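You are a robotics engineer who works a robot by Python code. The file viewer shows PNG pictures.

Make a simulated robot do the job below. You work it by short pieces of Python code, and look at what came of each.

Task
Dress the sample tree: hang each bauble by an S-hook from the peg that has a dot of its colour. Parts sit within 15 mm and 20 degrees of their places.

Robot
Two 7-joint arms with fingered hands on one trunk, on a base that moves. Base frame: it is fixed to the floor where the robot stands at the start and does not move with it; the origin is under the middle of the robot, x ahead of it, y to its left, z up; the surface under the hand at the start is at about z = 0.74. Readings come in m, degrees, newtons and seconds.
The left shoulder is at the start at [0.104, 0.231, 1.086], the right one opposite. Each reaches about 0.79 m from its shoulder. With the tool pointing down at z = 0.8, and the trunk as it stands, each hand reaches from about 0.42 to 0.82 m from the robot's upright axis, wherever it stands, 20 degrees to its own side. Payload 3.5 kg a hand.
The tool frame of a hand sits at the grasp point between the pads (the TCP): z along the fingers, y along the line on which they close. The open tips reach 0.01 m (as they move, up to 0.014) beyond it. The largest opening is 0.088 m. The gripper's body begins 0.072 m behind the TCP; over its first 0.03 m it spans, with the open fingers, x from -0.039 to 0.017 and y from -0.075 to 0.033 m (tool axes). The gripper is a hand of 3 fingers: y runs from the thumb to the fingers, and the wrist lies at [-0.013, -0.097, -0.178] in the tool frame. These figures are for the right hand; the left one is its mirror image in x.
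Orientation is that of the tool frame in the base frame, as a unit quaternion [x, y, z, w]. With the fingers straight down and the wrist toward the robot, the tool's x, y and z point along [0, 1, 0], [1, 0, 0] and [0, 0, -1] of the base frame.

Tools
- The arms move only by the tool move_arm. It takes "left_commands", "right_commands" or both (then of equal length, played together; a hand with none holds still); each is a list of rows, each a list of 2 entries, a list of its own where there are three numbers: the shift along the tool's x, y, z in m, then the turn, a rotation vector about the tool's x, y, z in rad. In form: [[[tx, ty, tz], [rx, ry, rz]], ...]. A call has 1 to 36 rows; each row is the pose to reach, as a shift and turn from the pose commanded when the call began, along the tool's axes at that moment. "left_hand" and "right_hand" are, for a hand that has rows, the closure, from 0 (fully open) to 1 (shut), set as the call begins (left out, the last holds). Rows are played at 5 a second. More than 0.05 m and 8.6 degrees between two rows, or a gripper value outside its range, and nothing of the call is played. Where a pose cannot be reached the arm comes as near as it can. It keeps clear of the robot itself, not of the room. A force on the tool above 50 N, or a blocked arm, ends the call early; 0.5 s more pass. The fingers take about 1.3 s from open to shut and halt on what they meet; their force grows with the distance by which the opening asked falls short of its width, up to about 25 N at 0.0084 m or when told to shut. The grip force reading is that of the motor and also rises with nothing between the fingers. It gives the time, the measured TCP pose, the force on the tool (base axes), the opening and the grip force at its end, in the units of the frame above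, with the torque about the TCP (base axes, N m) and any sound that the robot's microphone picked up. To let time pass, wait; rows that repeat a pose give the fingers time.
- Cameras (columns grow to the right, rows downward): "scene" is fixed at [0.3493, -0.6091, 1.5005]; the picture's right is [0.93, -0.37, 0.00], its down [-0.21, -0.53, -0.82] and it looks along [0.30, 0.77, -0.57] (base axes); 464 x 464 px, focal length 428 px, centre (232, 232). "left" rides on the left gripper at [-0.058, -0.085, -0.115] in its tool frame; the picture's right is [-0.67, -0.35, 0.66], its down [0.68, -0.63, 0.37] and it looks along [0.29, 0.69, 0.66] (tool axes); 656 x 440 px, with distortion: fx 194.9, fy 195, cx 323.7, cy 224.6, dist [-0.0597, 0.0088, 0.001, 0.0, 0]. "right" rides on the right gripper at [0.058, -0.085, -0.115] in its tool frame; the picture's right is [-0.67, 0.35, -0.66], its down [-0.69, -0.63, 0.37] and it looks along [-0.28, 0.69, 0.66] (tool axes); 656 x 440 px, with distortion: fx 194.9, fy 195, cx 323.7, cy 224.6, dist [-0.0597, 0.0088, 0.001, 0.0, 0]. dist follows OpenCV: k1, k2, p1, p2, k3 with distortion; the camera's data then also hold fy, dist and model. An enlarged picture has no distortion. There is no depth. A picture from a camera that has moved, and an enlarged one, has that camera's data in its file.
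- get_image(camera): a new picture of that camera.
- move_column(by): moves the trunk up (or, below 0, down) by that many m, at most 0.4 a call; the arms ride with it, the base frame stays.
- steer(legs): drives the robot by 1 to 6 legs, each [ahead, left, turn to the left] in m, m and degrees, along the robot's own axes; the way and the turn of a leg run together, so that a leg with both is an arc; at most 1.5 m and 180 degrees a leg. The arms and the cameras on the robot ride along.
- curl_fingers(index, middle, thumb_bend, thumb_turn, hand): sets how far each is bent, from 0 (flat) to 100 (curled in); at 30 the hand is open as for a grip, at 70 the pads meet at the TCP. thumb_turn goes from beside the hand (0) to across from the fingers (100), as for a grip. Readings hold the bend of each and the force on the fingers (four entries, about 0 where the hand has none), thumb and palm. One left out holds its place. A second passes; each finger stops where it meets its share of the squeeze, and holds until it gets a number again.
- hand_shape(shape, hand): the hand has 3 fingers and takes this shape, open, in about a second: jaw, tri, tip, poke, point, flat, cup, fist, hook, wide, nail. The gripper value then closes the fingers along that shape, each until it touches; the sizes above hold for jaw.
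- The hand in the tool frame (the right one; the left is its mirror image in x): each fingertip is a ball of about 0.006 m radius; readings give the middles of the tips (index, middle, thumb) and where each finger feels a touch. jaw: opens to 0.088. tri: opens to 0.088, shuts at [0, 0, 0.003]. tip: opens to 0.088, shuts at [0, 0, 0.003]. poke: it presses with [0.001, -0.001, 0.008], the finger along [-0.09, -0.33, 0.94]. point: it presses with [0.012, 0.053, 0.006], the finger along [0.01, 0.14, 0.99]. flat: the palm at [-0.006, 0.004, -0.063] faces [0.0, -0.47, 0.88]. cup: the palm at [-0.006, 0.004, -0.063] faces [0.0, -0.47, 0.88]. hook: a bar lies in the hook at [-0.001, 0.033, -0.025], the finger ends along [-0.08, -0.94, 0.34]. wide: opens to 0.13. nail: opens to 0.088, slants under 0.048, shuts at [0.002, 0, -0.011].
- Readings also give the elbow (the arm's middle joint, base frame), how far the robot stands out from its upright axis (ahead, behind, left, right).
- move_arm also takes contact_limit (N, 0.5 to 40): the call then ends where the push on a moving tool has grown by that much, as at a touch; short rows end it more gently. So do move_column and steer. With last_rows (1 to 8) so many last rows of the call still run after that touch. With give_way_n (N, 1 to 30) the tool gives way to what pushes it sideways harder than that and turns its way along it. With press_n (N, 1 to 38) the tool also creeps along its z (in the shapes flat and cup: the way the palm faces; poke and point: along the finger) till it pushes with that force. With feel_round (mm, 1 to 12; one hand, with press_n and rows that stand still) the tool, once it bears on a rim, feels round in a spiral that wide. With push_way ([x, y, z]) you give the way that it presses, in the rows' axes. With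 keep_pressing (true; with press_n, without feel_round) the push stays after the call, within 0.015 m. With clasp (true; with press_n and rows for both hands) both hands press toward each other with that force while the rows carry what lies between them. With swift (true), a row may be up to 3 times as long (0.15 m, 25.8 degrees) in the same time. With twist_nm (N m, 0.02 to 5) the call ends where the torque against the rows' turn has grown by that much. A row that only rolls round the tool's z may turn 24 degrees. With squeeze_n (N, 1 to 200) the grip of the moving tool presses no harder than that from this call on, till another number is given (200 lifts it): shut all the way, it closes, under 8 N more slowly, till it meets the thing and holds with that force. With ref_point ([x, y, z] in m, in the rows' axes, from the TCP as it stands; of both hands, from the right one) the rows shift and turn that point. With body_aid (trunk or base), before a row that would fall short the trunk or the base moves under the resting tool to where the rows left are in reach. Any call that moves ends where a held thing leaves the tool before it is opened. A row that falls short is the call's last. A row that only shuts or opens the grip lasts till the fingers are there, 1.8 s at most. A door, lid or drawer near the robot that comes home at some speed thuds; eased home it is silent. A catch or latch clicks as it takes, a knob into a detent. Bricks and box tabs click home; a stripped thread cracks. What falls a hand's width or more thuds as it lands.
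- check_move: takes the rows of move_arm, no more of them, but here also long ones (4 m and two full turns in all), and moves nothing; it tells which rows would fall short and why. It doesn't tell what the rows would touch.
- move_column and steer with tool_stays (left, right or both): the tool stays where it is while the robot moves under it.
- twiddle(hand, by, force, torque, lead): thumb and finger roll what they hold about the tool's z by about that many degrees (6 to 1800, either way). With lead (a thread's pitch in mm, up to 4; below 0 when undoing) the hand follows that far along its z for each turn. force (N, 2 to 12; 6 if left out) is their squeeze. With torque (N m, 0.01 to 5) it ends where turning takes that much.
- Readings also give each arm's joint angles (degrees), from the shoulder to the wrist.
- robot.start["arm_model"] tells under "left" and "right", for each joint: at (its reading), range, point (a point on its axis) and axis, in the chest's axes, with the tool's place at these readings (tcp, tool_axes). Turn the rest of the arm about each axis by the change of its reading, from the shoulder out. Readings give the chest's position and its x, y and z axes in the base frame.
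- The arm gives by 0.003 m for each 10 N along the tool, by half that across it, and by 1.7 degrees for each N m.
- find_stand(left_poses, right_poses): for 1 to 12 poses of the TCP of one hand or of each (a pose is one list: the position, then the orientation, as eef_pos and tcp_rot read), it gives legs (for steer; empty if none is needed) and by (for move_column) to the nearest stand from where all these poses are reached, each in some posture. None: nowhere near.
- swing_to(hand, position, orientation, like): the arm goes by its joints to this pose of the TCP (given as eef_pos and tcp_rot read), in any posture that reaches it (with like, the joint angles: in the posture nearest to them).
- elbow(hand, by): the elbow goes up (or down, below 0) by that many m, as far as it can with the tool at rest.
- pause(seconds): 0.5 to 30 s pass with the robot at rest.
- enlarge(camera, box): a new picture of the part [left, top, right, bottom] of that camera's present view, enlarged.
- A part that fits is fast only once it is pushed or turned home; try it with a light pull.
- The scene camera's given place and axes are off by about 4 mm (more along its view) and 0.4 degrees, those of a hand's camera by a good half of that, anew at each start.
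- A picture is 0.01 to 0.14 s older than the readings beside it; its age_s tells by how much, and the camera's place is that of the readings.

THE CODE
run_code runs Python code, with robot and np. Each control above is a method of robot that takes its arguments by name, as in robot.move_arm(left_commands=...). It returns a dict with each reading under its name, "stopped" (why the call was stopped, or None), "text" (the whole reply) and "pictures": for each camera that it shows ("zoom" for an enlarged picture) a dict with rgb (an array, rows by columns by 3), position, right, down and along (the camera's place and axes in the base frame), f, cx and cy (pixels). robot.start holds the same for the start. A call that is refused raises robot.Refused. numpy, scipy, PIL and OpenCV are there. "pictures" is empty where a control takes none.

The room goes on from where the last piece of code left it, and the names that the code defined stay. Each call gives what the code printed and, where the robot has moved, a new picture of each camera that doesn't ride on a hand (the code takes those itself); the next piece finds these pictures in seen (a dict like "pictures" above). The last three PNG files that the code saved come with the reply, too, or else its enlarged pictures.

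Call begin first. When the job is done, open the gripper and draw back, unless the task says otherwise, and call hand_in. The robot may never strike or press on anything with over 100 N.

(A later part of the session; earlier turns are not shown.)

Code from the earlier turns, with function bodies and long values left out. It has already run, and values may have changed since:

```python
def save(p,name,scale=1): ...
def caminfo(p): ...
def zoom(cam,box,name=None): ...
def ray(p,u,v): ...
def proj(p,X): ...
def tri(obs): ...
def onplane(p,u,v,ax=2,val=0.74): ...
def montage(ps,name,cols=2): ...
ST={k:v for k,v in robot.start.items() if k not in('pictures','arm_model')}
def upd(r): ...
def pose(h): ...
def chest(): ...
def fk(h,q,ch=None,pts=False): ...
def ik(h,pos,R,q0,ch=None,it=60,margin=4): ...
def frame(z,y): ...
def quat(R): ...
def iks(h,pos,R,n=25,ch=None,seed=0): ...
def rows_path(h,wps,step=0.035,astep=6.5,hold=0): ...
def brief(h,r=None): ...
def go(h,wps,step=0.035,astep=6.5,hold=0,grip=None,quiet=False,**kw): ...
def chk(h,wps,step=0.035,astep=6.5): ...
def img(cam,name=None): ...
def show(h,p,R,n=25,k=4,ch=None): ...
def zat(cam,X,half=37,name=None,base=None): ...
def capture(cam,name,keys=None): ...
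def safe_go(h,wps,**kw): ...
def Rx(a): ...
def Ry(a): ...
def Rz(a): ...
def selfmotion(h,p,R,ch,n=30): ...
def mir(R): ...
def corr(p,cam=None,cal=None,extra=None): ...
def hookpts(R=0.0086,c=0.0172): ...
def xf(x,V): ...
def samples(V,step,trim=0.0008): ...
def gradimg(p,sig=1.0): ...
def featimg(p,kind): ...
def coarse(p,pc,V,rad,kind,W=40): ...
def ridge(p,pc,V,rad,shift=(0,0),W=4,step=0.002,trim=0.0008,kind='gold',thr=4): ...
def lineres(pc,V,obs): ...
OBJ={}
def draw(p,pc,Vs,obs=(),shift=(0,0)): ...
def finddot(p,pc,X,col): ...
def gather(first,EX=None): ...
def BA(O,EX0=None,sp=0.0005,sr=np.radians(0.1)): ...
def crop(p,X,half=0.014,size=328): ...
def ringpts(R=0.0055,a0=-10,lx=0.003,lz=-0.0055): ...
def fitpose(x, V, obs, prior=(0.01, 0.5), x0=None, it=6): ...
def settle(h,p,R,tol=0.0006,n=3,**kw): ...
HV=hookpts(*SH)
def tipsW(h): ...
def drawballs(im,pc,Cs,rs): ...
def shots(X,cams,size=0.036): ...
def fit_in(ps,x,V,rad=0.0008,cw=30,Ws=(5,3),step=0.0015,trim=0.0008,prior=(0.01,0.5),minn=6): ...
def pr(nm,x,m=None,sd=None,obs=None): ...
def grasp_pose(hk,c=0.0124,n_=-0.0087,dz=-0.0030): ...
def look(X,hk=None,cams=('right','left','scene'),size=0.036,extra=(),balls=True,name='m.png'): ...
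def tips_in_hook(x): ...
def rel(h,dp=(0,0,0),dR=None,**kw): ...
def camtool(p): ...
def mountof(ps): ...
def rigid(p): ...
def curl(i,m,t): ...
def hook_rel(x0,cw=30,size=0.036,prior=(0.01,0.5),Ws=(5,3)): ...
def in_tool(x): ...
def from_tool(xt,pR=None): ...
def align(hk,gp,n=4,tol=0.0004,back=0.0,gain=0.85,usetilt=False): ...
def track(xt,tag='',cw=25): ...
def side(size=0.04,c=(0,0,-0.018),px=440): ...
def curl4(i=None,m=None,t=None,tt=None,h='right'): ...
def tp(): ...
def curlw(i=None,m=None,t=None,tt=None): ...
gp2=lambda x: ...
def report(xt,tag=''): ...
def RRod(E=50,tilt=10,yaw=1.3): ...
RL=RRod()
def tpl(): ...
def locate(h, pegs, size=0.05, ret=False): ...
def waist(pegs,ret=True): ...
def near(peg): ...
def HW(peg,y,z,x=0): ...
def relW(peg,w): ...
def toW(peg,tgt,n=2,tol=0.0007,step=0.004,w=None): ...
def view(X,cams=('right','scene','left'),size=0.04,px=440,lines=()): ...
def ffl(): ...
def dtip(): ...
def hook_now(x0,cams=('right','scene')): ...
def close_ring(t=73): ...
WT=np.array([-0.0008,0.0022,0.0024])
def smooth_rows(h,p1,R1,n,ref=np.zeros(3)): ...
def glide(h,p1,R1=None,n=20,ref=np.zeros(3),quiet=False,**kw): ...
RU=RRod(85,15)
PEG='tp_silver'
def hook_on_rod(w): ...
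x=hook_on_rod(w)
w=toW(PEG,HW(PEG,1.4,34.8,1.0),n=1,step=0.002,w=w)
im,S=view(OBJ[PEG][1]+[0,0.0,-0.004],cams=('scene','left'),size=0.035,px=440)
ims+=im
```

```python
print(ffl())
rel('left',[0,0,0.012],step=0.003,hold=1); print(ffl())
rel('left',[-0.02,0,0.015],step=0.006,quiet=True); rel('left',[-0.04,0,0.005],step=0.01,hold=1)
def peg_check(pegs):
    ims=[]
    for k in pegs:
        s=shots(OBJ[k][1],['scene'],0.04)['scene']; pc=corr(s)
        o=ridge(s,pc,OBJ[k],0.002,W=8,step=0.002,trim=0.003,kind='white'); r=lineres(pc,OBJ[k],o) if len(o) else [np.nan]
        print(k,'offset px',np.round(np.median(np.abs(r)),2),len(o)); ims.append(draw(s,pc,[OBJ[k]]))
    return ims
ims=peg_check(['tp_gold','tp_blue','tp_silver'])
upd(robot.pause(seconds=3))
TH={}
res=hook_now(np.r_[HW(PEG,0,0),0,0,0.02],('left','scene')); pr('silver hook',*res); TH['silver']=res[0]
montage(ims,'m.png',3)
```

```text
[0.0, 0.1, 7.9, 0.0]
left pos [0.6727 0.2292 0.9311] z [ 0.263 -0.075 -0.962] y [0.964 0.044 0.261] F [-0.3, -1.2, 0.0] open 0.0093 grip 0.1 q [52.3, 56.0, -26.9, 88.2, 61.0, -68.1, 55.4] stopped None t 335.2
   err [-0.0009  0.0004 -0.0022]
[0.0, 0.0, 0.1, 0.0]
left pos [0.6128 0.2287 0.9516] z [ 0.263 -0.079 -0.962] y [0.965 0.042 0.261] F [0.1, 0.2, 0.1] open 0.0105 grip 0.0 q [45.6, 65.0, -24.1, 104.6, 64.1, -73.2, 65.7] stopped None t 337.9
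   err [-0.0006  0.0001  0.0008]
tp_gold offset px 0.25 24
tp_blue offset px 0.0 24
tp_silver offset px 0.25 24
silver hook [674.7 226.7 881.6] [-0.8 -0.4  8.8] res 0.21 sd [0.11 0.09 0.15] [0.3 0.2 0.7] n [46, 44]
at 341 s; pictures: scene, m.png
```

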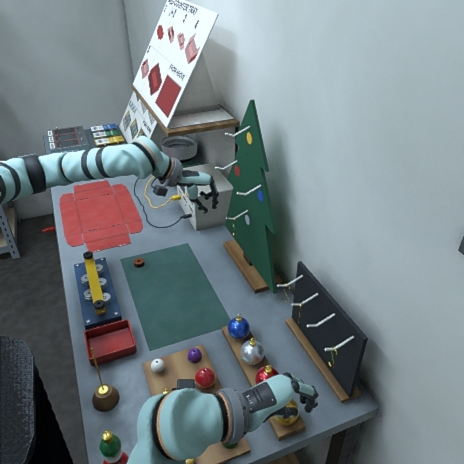

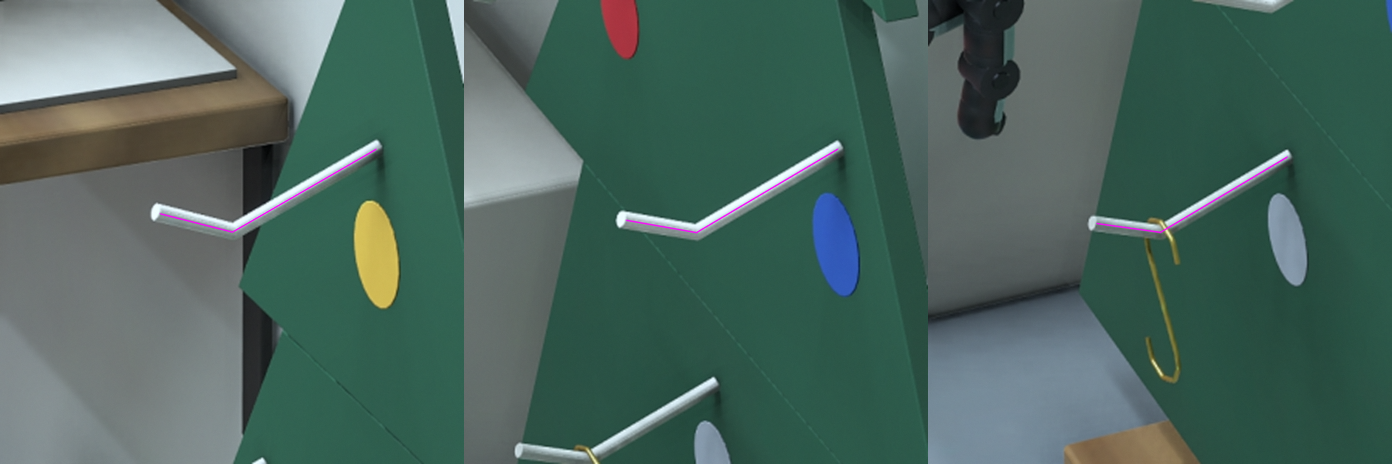

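```python
PEG='rp3'
rel('left',hold=1,grip=0.8,quiet=True)
glide('left',[0.61,-0.10,0.96],RL,18,WT)
A0=HW(PEG,0.5,8.5)
glide('left',A0-0.055*RL[:,2],RL,12,WT)
w=waist(near(PEG)); print(relW(PEG,w)); print(pose('right')[0])
res=hook_now(OBJ['hk3']); pr('hk3',*res)
w=toW(PEG,A0-0.025*RL[:,2],w=w)
w=toW(PEG,A0,w=w)
ims,S=view(OBJ[PEG][1]+[0,0.004,-0.008],size=0.04)
if max(ffl())<0.3:
    close_ring(); im,S=view(OBJ[PEG][1]+[0,0.004,-0.008],size=0.04); ims+=im
montage(ims,'m.png',3)
```

```text
left pos [ 0.6059 -0.0989  0.9605] z [ 0.189 -0.625 -0.758] y [0.982 0.131 0.137] F [-0.3, 0.6, 1.0] open 0.0183 grip 0.1 q [58.4, 25.9, -34.1, 99.9, 48.0, -78.1, 99.9] stopped None t 345.7
   elbow [0.3181, 0.224, 0.9559]
left pos [ 0.6868 -0.1656  0.9135] z [ 0.185 -0.629 -0.755] y [0.982 0.134 0.13 ] F [0.8, 0.1, 0.6] open 0.0183 grip 0.1 q [69.2, 12.9, -38.3, 65.1, 40.1, -55.6, 88.0] stopped None t 349.0
   elbow [0.3501, 0.1413, 0.9864]
  locate [0.3 0.6 0.1] res 0.61 [('rp3', 24)]
[-8.2 36.2 49.6]
[ 0.571  -0.3015  0.9203]
hk3 [ 698.9 -203.3  862.3] [-0.2  0.3  1. ] res 0.21 sd [0.09 0.07 0.12] [0.3 0.3 0.7] n [44, 38]
waist at [-4.5 16.7 26.7] target [-4.3 16.3 27.4] ff [0.0, 0.1, 0.0, 0.0] None
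waist at [0.7 0.8 7.3] target [0.  0.5 8.5] ff [0.0, 0.0, 0.0, 0.0] None
[0.1, 0.0, 0.0, 0.1] [[-1.1, 7.0, 2.8], [7.1, -3.3, -38.8], [-1.3, -2.0, 0.7]] 9.2
at 357 s; pictures: scene, m.png
```

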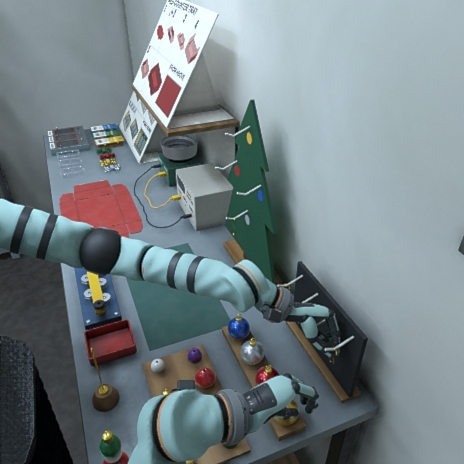

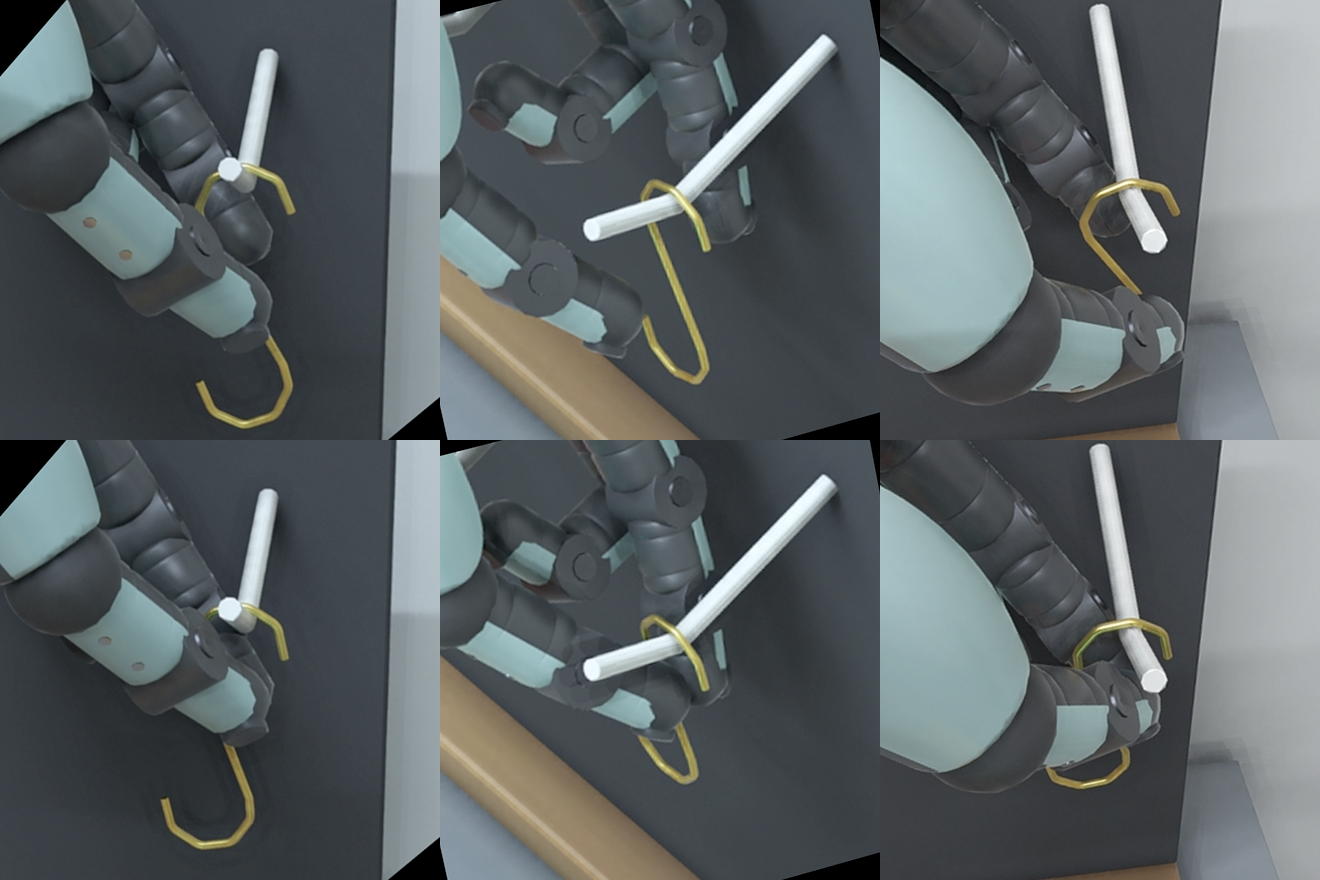

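```python
def drag(path,w=None,show=(),fmax=1.6):
    ims=[]
    for k,(x,y,z) in enumerate(path):
        w=toW(PEG,HW(PEG,y,z,x),n=1,step=0.0015,w=w)
        if k in show or max(ffl())>fmax:
            im,S=view(OBJ[PEG][1]+[x*0.8e-3,0.004,-0.008],size=0.036,px=440); ims+=im
        if max(ffl())>fmax: print('force stop',ST.get('left_touch')); break
    montage(ims,'m.png',3); return w
w=drag([(0,3,11),(-7,3,13.5),(-13,3.3,15.5),(-18,4,16.5),(-23,4.3,18)],show=(2,4))
```

```text
waist at [-0.1  2.8 11.4] target [ 0.  3. 11.] ff [0.0, 0.0, 0.0, 0.1] None
waist at [-6.   3.7 13.3] target [-7.   3.  13.5] ff [0.0, 0.0, 0.1, 0.1] None
waist at [-13.4   2.7  14. ] target [-13.    3.3  15.5] ff [0.1, 0.0, 0.0, 0.0] None
waist at [-18.1   4.   18. ] target [-18.    4.   16.5] ff [0.2, 0.0, 0.1, 0.1] None
waist at [-24.2   4.3  17.9] target [-23.    4.3  18. ] ff [0.5, 0.0, 0.1, 0.1] None
at 363 s; pictures: scene, m.png
```

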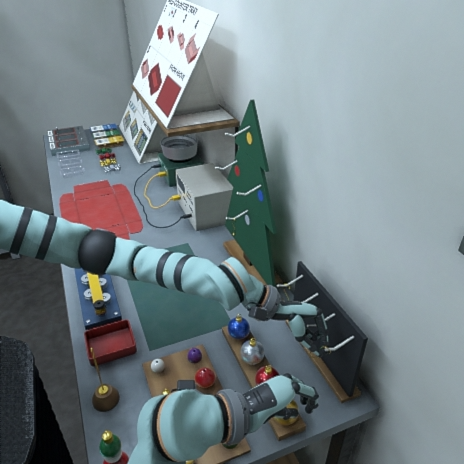

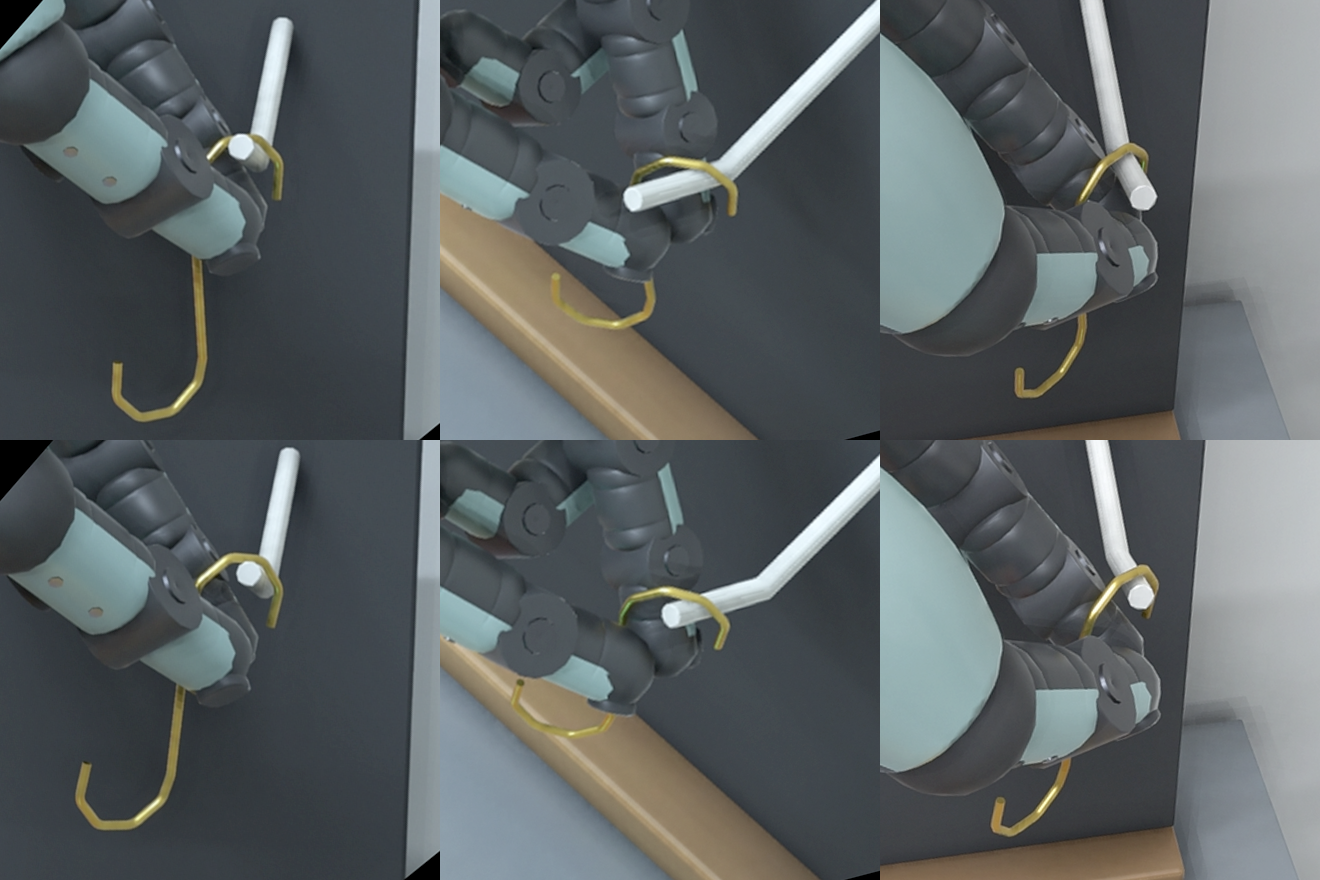

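```python
w=drag([(-26,4.3,19.5),(-30,5.2,22),(-36,5.5,24)],w=w,show=(1,2))
```

```text
waist at [-26.6   4.1  18.6] target [-26.    4.3  19.5] ff [0.2, 0.1, 0.1, 0.0] None
waist at [-29.1   5.5  22.7] target [-30.    5.2  22. ] ff [0.0, 0.0, 0.0, 0.0] None
waist at [-34.6   5.8  24.2] target [-36.    5.5  24. ] ff [0.1, 0.0, 0.0, 0.0] None
at 368 s; pictures: scene, m.png
```

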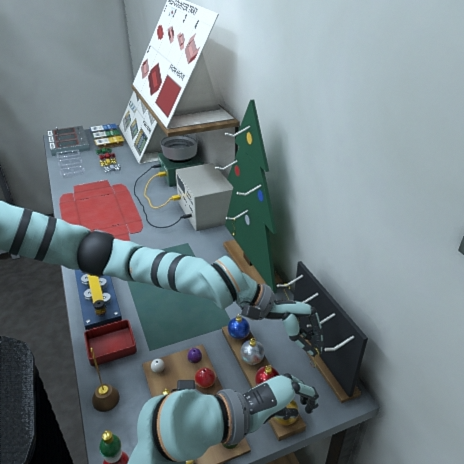

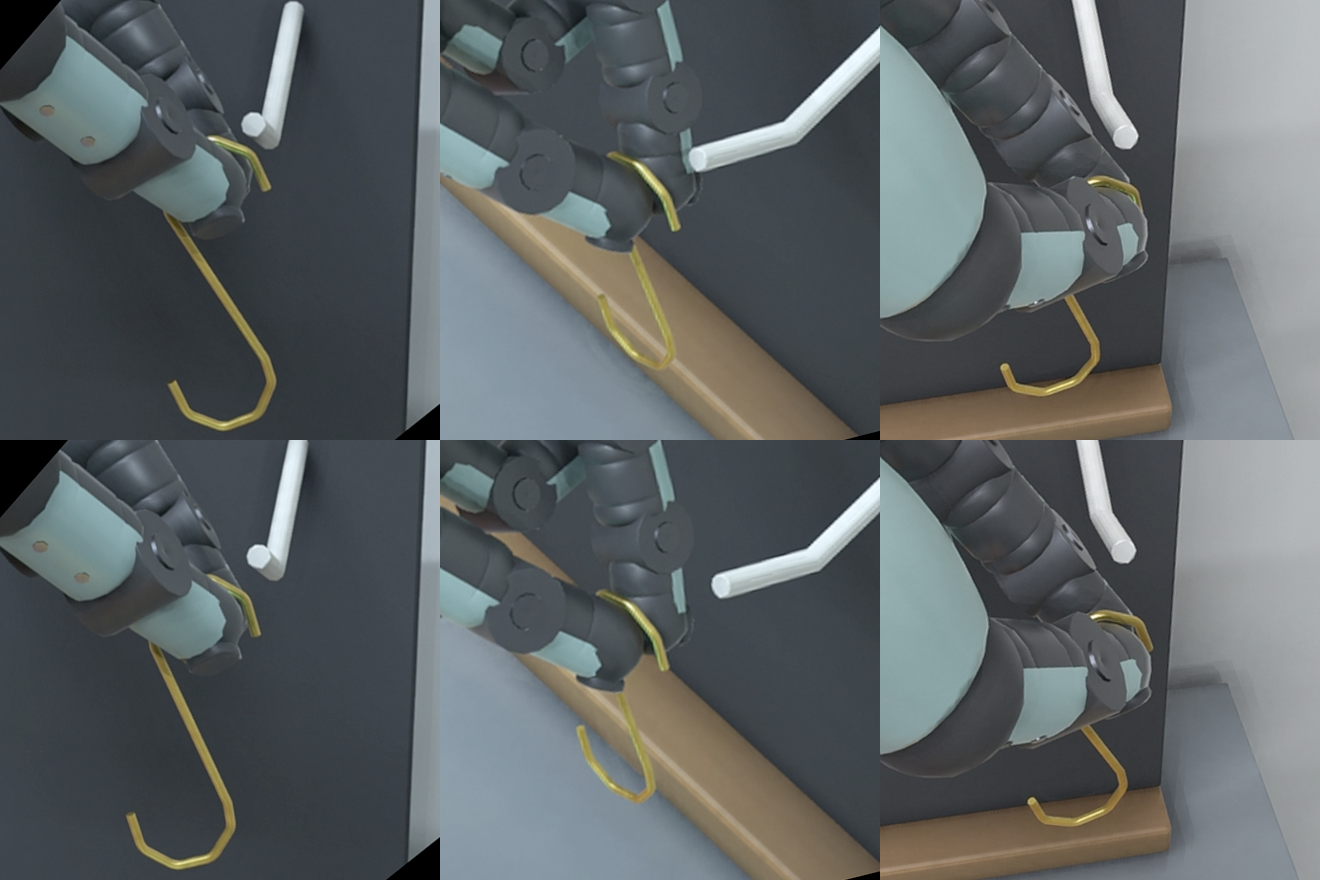

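```python
def carry_to(peg):
    global PEG
    p=pose('left')[0]
    glide('left',[0.625,p[1]+0.012,0.94],RL,12,WT,quiet=True)
    PEG=peg; T_=HW(peg,10,50,-62)
    glide('left',[0.605,0.09,0.5*(0.95+T_[2])],RU,32,WT,quiet=True)
    glide('left',T_,RU,24,WT)
    w=waist(near(PEG)); print(relW(PEG,w)); x=hook_on_rod(w)
    w=toW(PEG,HW(PEG,10,45,-25),n=1,step=0.004,w=w)
    w=toW(PEG,HW(PEG,10,42,0),n=2,step=0.003,w=w)
    x=hook_on_rod(w)
    V=xf(x,HV); dy=relW(PEG,w)[1]-0.5*(relW(PEG,V[11])[1]+relW(PEG,V[7])[1]); print('waist y for centred loop',dy)
    w=toW(PEG,HW(PEG,dy,39.5,1.0),n=1,step=0.002,w=w)
    w=toW(PEG,HW(PEG,dy,37.3,1.0),n=2,step=0.002,w=w)
    x=hook_on_rod(w)
    ims,S=view(OBJ[PEG][1]+[0,0.0,0.0],cams=('scene','left'),size=0.035,px=600,lines=[]); montage(ims,'m.png',2)
    return w
w=carry_to('tp_red')
```

```text
left pos [0.6073 0.3025 1.0405] z [ 0.263 -0.076 -0.962] y [0.965 0.041 0.261] F [0.3, 0.9, 0.2] open 0.0004 grip 0.1 q [46.5, 71.0, -9.9, 98.3, 82.2, -80.5, 52.4] stopped None t 383.7
   elbow [0.2192, 0.4154, 1.0673]
  locate [-0.1  0.6  0.7] res 0.25 [('tp_red', 17), ('tp_silver', 24), ('tp_blue', 24)]
[-62.5   8.6  50.4]
hook: tip [-62.6  -0.7  45.9] apex [-62.2   6.8  55.3] V7 [-61.7  16.2  47.9] centre [-62.1   9.7  30. ] rot [ 6.6  0.1 -1.6] res 0.04 [33, 35]
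waist at [-24.   11.1  44.3] target [-25.  10.  45.] ff [0.1, 0.0, 0.0, 0.0] None
waist at [-0.3 10.5 42. ] target [ 0. 10. 42.] ff [0.0, 0.0, 0.0, 0.0] None
hook: tip [-0.7  1.2 37.8] apex [-0.3  8.6 47.3] V7 [ 0.2 18.1 39.9] centre [-0.1 11.7 21.9] rot [ 7.  -0.1 -2. ] res 0.16 [30, 32]
waist y for centred loop 0.8499999999999996
waist at [ 1.7 -0.  39.1] target [ 1.   0.9 39.5] ff [0.1, 0.1, 0.0, 0.1] None
waist at [ 1.3  1.3 36.4] target [ 1.   0.9 37.3] ff [0.0, 0.0, 0.0, 0.0] None
hook: tip [ 0.6 -8.2 32.4] apex [ 0.9 -0.8 41.9] V7 [ 1.5  8.7 34.5] centre [ 1.3  2.3 16.6] rot [ 7.1 -0.7 -1.7] res 0.24 [30, 35]
at 393 s; pictures: scene, m.png
```

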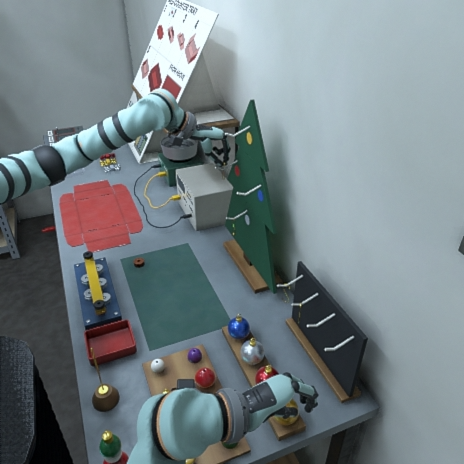

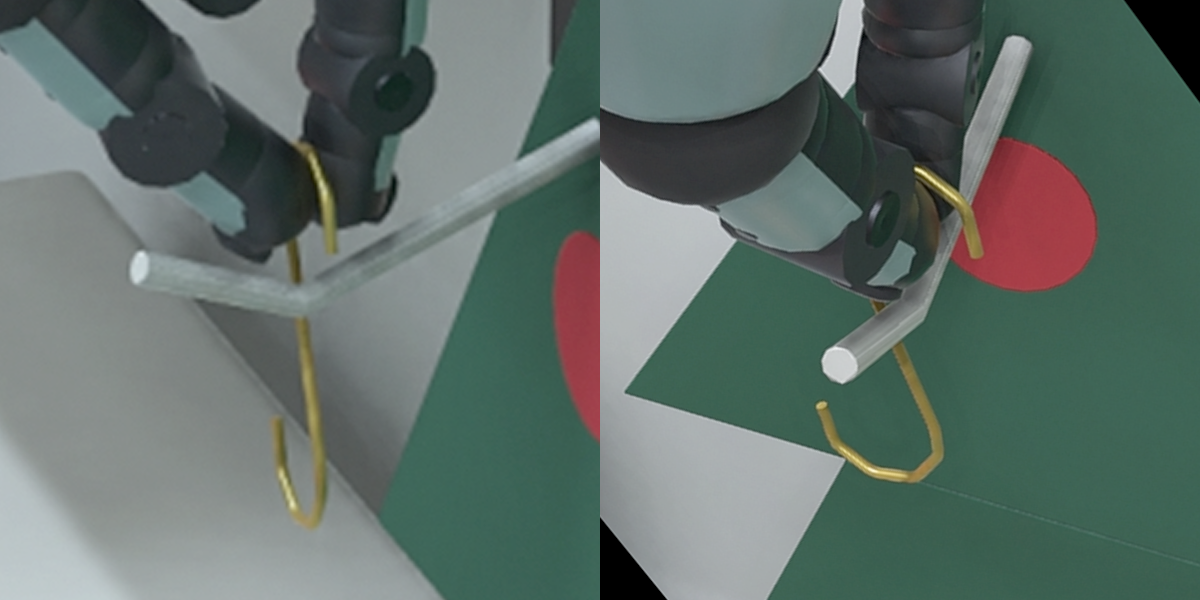

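```python
def release(w,name):
    y=relW(PEG,w)[1]
    w=toW(PEG,HW(PEG,y,37.6,3.6),n=2,step=0.002,w=w)
    ims=[]
    for t in (71.5,70):
        curl4(t=t,h='left'); print(t,dtip(),ffl())
    im,S=view(OBJ[PEG][1]+[0,0.0,-0.012],cams=('scene','left'),size=0.04,px=600); 
    res=hook_now(np.r_[HW(PEG,0,0),0,0,0.02],('left','scene')); pr(name+' hook',*res); print(relW(PEG,res[0][:3])); TH[name]=res[0]
    montage(im,'m.png',2)
    if res[1] is not None and res[1]<1.5 and np.abs(relW(PEG,res[0][:3])).max()<6:
        rel('left',[0,0,0.012],step=0.003,hold=1,quiet=True); print(ffl())
        rel('left',[-0.02,0,0.015],step=0.006,quiet=True); rel('left',[-0.04,0,0.005],step=0.01,hold=1,grip=0.8)
release(w,'red')
```

```text
waist at [ 3.6  0.7 37.9] target [ 3.6  1.3 37.6] ff [0.1, 0.1, 0.0, 0.0] None
71.5 13.0 [0.0, 0.0, 0.0, 0.0]
70 15.2 [0.0, 0.0, 1.4, 0.1]
red hook [671.5 292.8 989.4] [-1.6  1.4 -2.5] res 0.23 sd [0.11 0.11 0.19] [0.4 0.3 0.6] n [38, 38]
[-1.3 -2.3  0.2]
[0.1, 0.0, 0.0, 0.0]
left pos [0.613  0.296  1.0598] z [ 0.254 -0.072 -0.965] y [0.967 0.042 0.251] F [0.0, 0.0, 0.0] open 0.017 grip 0.0 q [51.5, 70.3, -11.2, 96.6, 84.0, -84.8, 53.6] stopped None t 400.3
   err [-0.001  0.    -0.001]
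at 400 s; pictures: scene, m.png
```

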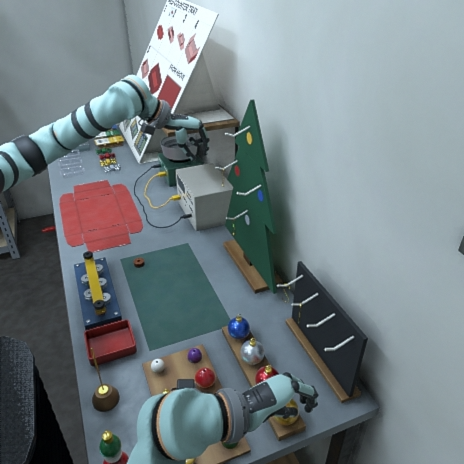

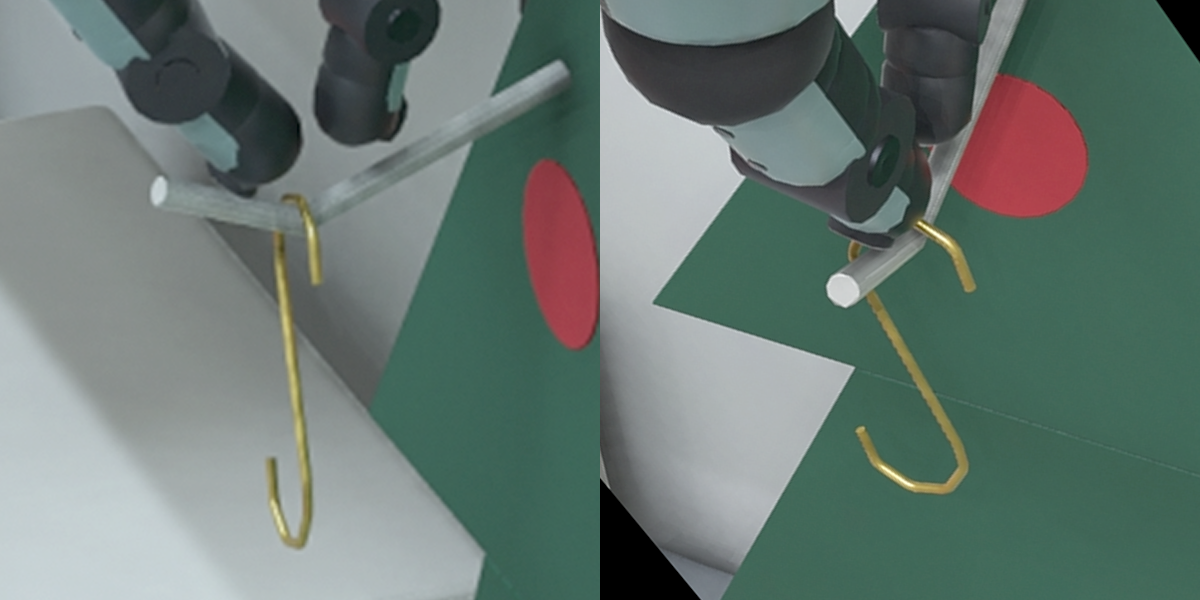

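```python
PEG='rp1'
glide('left',[0.60,0.10,1.0],RU,14,WT,quiet=True)
glide('left',[0.62,-0.02,0.96],RL,14,WT,quiet=True)
for i,ps in ((0,35),(1,-38)):
    x0=OBJ[f'hk{i}'].copy();x0[5]=np.radians(ps); res=hook_now(x0,('right','scene','left')); pr(f'hk{i}',*res)
rel('left',hold=1,grip=0.7,quiet=True)
A0=HW(PEG,0.3,8.3,1.0)
glide('left',A0-0.055*RL[:,2],RL,10,WT)
w=waist(near(PEG)); print(relW(PEG,w))
w=toW(PEG,A0-0.025*RL[:,2],w=w)
w=toW(PEG,A0,w=w)
ims,S=view(OBJ[PEG][1]+[0,0.004,-0.008],size=0.04)
for g_ in (0.8,0.88):
    rel('left',hold=3,grip=g_,quiet=True); print(ffl())
im,S=view(OBJ[PEG][1]+[0,0.004,-0.008],size=0.04); ims+=im
x0=OBJ['hk1'].copy();x0[5]=np.radians(-20); res=hook_now(x0,('right','scene','left')); pr('hk1',*res)
montage(ims,'m.png',3)
```

```text
hk0 [696.9 -22.2 862. ] [ 0.2 -1.3 35.7] res 0.28 sd [0.11 0.1  0.1 ] [0.2 0.3 1. ] n [45, 44]
hk1 [696.3 -83.7 862.2] [ -4.7   0.9 -36.9] res 0.48 sd [0.09 0.07 0.12] [0.3 0.2 0.4] n [44, 41, 47]
left pos [ 0.6825 -0.0468  0.915 ] z [ 0.184 -0.634 -0.751] y [0.983 0.132 0.13 ] F [-1.5, -0.2, 0.1] open 0.0262 grip 0.0 q [59.3, 27.2, -31.2, 79.7, 51.8, -58.5, 78.6] stopped None t 409.7
   elbow [0.3271, 0.2303, 0.9614]
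  locate [0.6 0.2 0.9] res 0.9 [('rp1', 24), ('rp2', 24)]
[-9.5 34.6 52.1]
waist at [-3.  15.6 26.7] target [-3.3 16.1 27.2] ff [0.0, 0.1, 0.0, 0.1] None
waist at [ 1.3 -0.3  8.8] target [1.  0.3 8.3] ff [0.0, 0.0, 0.1, 0.0] None
[0.0, 0.1, 0.1, 0.0]
[0.0, 0.0, 0.0, 0.0]
hk1 [695.3 -84.3 863.1] [ -1.2   0.7 -14.2] res 0.29 sd [0.1  0.09 0.11] [0.4 0.3 0.5] n [37, 38, 17]
at 418 s; pictures: scene, m.png
```

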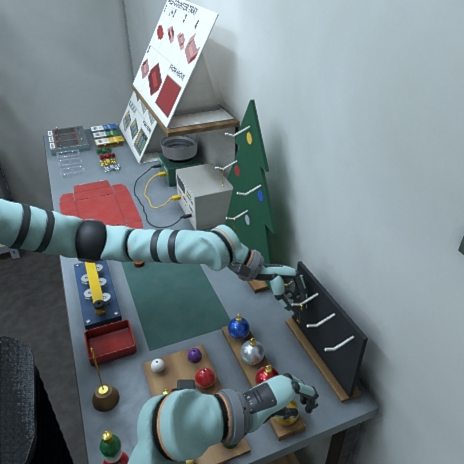

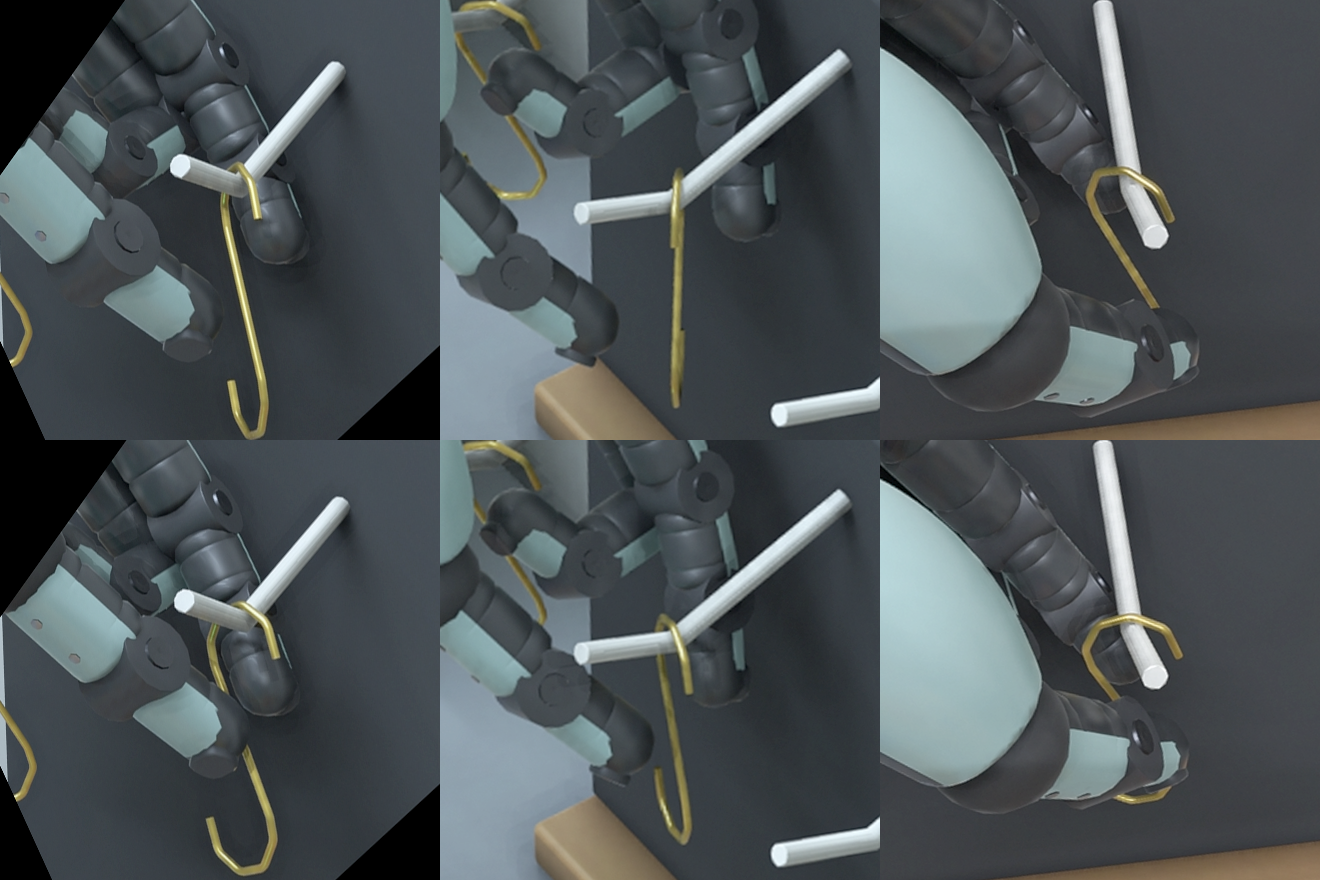

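```python
rel('left',hold=3,grip=0.97,quiet=True); curl4(t=73,h='left'); print(ffl(),tpl(),dtip())
w=drag([(0,3,11),(-7,3,13.5),(-13,3.3,15.5),(-18,4,16.5),(-22.5,4.3,18)],show=(0,2,4))
```

```text
[0.0, 0.0, 0.0, 0.1] [[-0.9, 7.4, 3.8], [7.1, -3.3, -38.8], [-1.5, -1.9, 1.3]] 9.6
waist at [-1.2  3.1 10.6] target [ 0.  3. 11.] ff [0.0, 0.0, 0.0, 0.1] None
waist at [-7.2  2.6 13. ] target [-7.   3.  13.5] ff [0.0, 0.0, 0.0, 0.0] None
waist at [-12.1   4.   16.3] target [-13.    3.3  15.5] ff [0.2, 0.0, 0.1, 0.0] None
waist at [-19.3   4.2  16.1] target [-18.    4.   16.5] ff [0.5, 0.0, 0.3, 0.0] None
waist at [-21.4   4.   18. ] target [-22.5   4.3  18. ] ff [0.0, 0.1, 0.0, 0.0] None
at 426 s; pictures: scene, m.png
```

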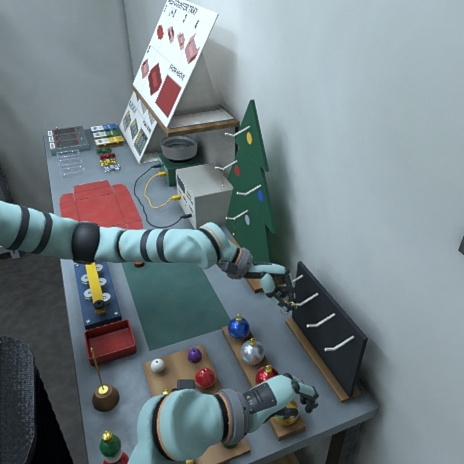

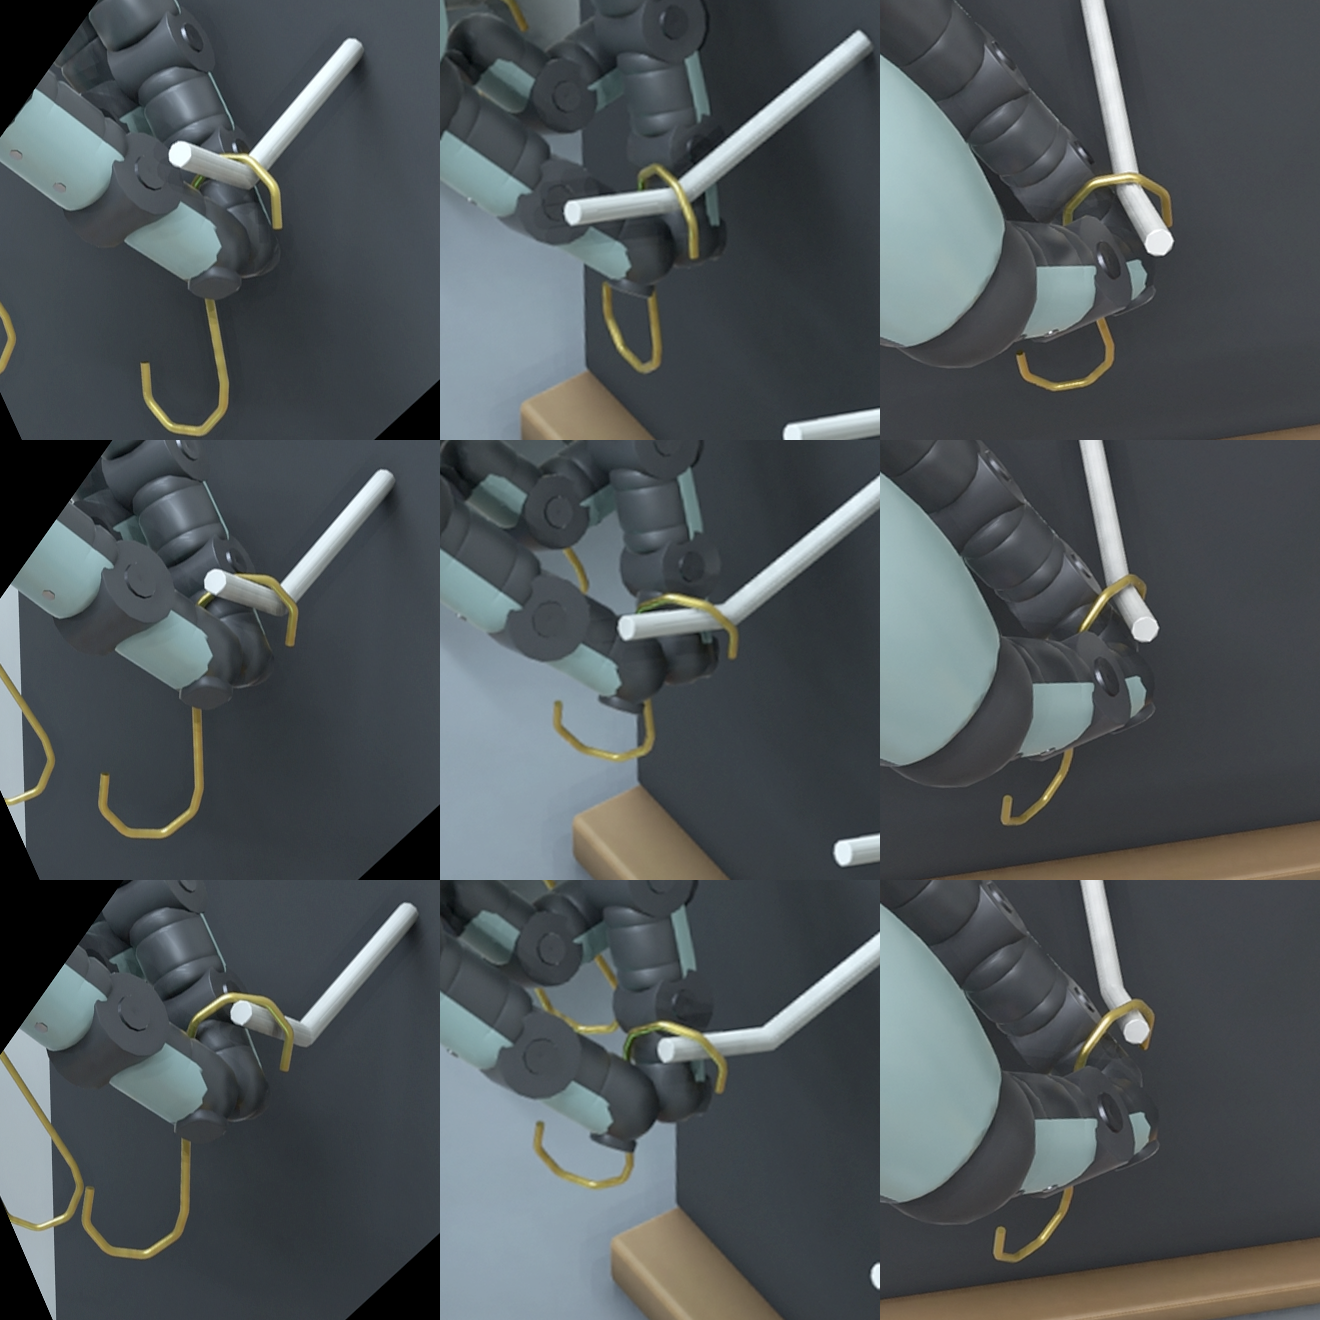

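```python
w=drag([(-26,4.3,19.5),(-30,5.2,22),(-36,5.5,24)],w=w,show=(2,))
```

```text
waist at [-25.8   3.3  18.6] target [-26.    4.3  19.5] ff [0.1, 0.1, 0.1, 0.0] None
waist at [-31.1   6.   21.8] target [-30.    5.2  22. ] ff [0.0, 0.0, 0.0, 0.0] None
waist at [-35.1   5.   24.9] target [-36.    5.5  24. ] ff [0.2, 0.0, 0.1, 0.0] None
at 430 s; pictures: scene, m.png
```

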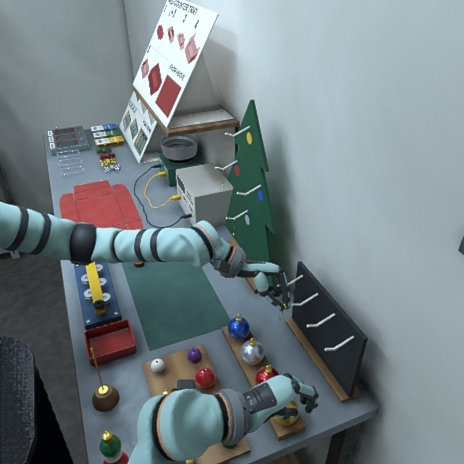

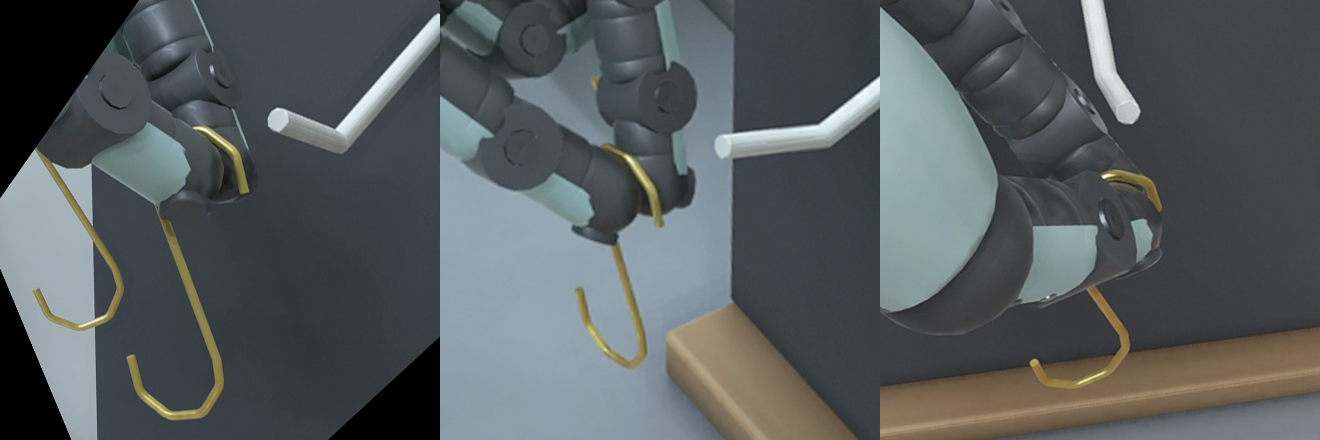

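```python
w=carry_to('tp_blue')
```

```text
left pos [0.6116 0.1689 1.0402] z [ 0.259 -0.079 -0.963] y [0.965 0.047 0.256] F [1.2, 0.2, -0.3] open 0.0 grip 0.1 q [58.4, 56.6, -19.7, 107.0, 73.8, -98.8, 75.5] stopped None t 444.8
   elbow [0.288, 0.3606, 1.0436]
  locate [0.  0.6 0.2] res 0.21 [('tp_blue', 17), ('tp_silver', 22)]
[-60.9  11.2  49.3]
hook: tip [-61.9   1.7  45.9] apex [-61.2   8.6  55.7] V7 [-60.3  18.4  48.7] centre [-60.9  12.8  30.5] rot [ 9.5 -0.3 -4. ] res 0.21 [32, 40]
waist at [-26.3   9.3  46. ] target [-25.  10.  45.] ff [0.1, 0.0, 0.0, 0.1] None
waist at [ 0.6 10.9 41.6] target [ 0. 10. 42.] ff [0.0, 0.0, 0.0, 0.0] None
hook: tip [-1.   0.9 38.5] apex [-0.4  7.9 48.3] V7 [ 0.5 17.7 41.4] centre [ 0.1 12.1 23.2] rot [ 9.6 -0.7 -3.6] res 0.28 [30, 36]
waist y for centred loop 1.6000000000000014
waist at [ 0.3  0.9 39.9] target [ 1.   1.6 39.5] ff [0.0, 0.1, 0.1, 0.0] None
waist at [ 1.3  2.6 35.9] target [ 1.   1.6 37.3] ff [0.0, 0.0, 0.1, 0.0] None
hook: tip [ 0.6 -6.9 32.2] apex [ 1.3  0.1 42. ] V7 [ 2.1  9.9 35. ] centre [ 1.5  4.3 16.8] rot [ 9.4 -0.  -3.6] res 0.19 [28, 36]
at 454 s; pictures: scene, m.png
```

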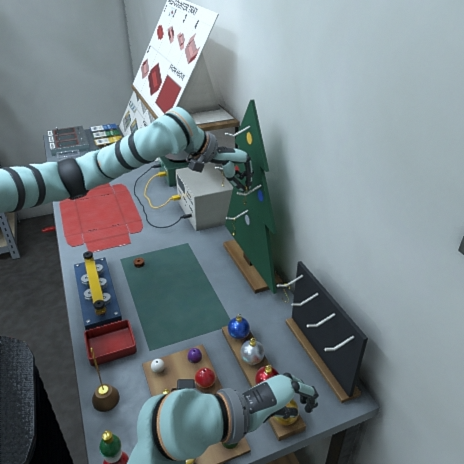

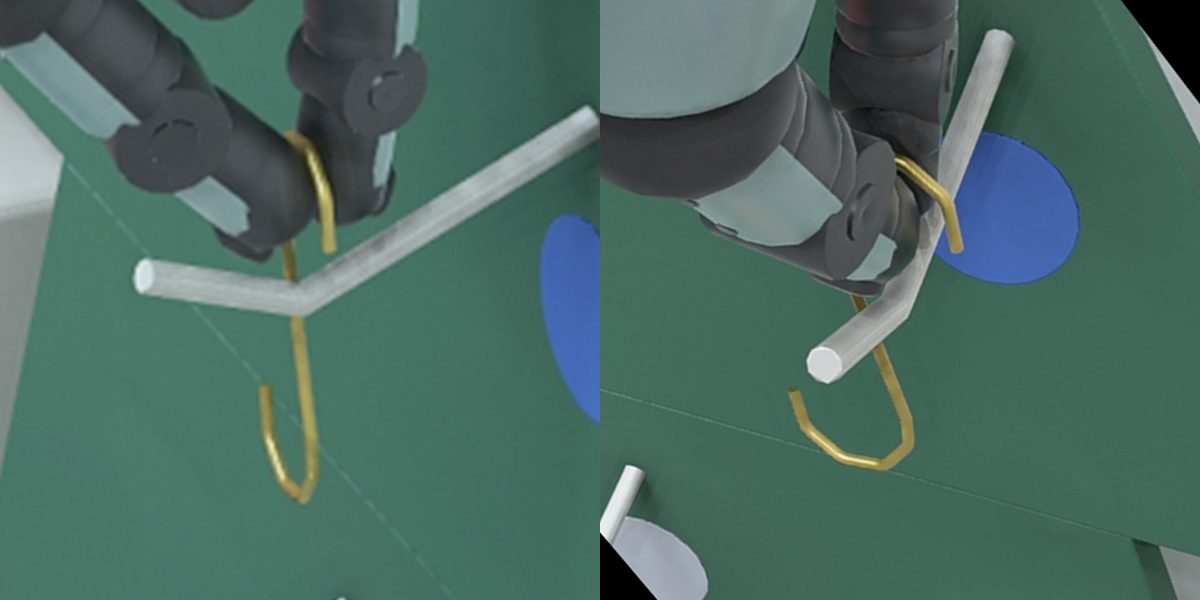

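```python
def release(w,name,y):
    w=toW(PEG,HW(PEG,y,38.0,3.8),n=2,step=0.002,w=w)
    for t in (71.5,70):
        curl4(t=t,h='left'); print(t,dtip(),ffl())
    im,S=view(OBJ[PEG][1]+[0,0.0,-0.012],cams=('scene','left'),size=0.04,px=600); 
    res=hook_now(np.r_[HW(PEG,0,0),0,0,0.02],('left','scene')); pr(name+' hook',*res); print(relW(PEG,res[0][:3])); TH[name]=res[0]
    montage(im,'m.png',2)
    if res[1] is not None and res[1]<1.5 and np.abs(relW(PEG,res[0][:3])).max()<6:
        rel('left',[0,0,0.012],step=0.003,hold=1,quiet=True); print(ffl())
        rel('left',[-0.02,0,0.015],step=0.006,quiet=True); rel('left',[-0.04,0,0.005],step=0.01,hold=1,grip=0.8)
release(w,'blue',1.3)
```

```text
waist at [ 3.8  0.1 38.4] target [ 3.8  1.3 38. ] ff [0.0, 0.0, 0.1, 0.1] None
71.5 12.2 [0.0, 0.1, 0.0, 0.0]
70 15.8 [0.0, 0.0, 0.0, 0.0]
blue hook [675.7 158.5 988.8] [-2.   0.7  2.6] res 0.23 sd [0.11 0.12 0.18] [0.4 0.2 0.6] n [39, 43]
[ 0.2 -0.4 -0.5]
[0.0, 0.1, 0.0, 0.1]
left pos [0.6157 0.1605 1.0607] z [ 0.259 -0.079 -0.963] y [0.965 0.049 0.256] F [-0.1, 0.1, -0.5] open 0.0182 grip 0.0 q [62.6, 56.0, -20.7, 105.4, 76.0, -101.7, 76.9] stopped None t 461.1
   err [ 0.0005  0.0012 -0.001 ]
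at 461 s; pictures: scene, m.png
```

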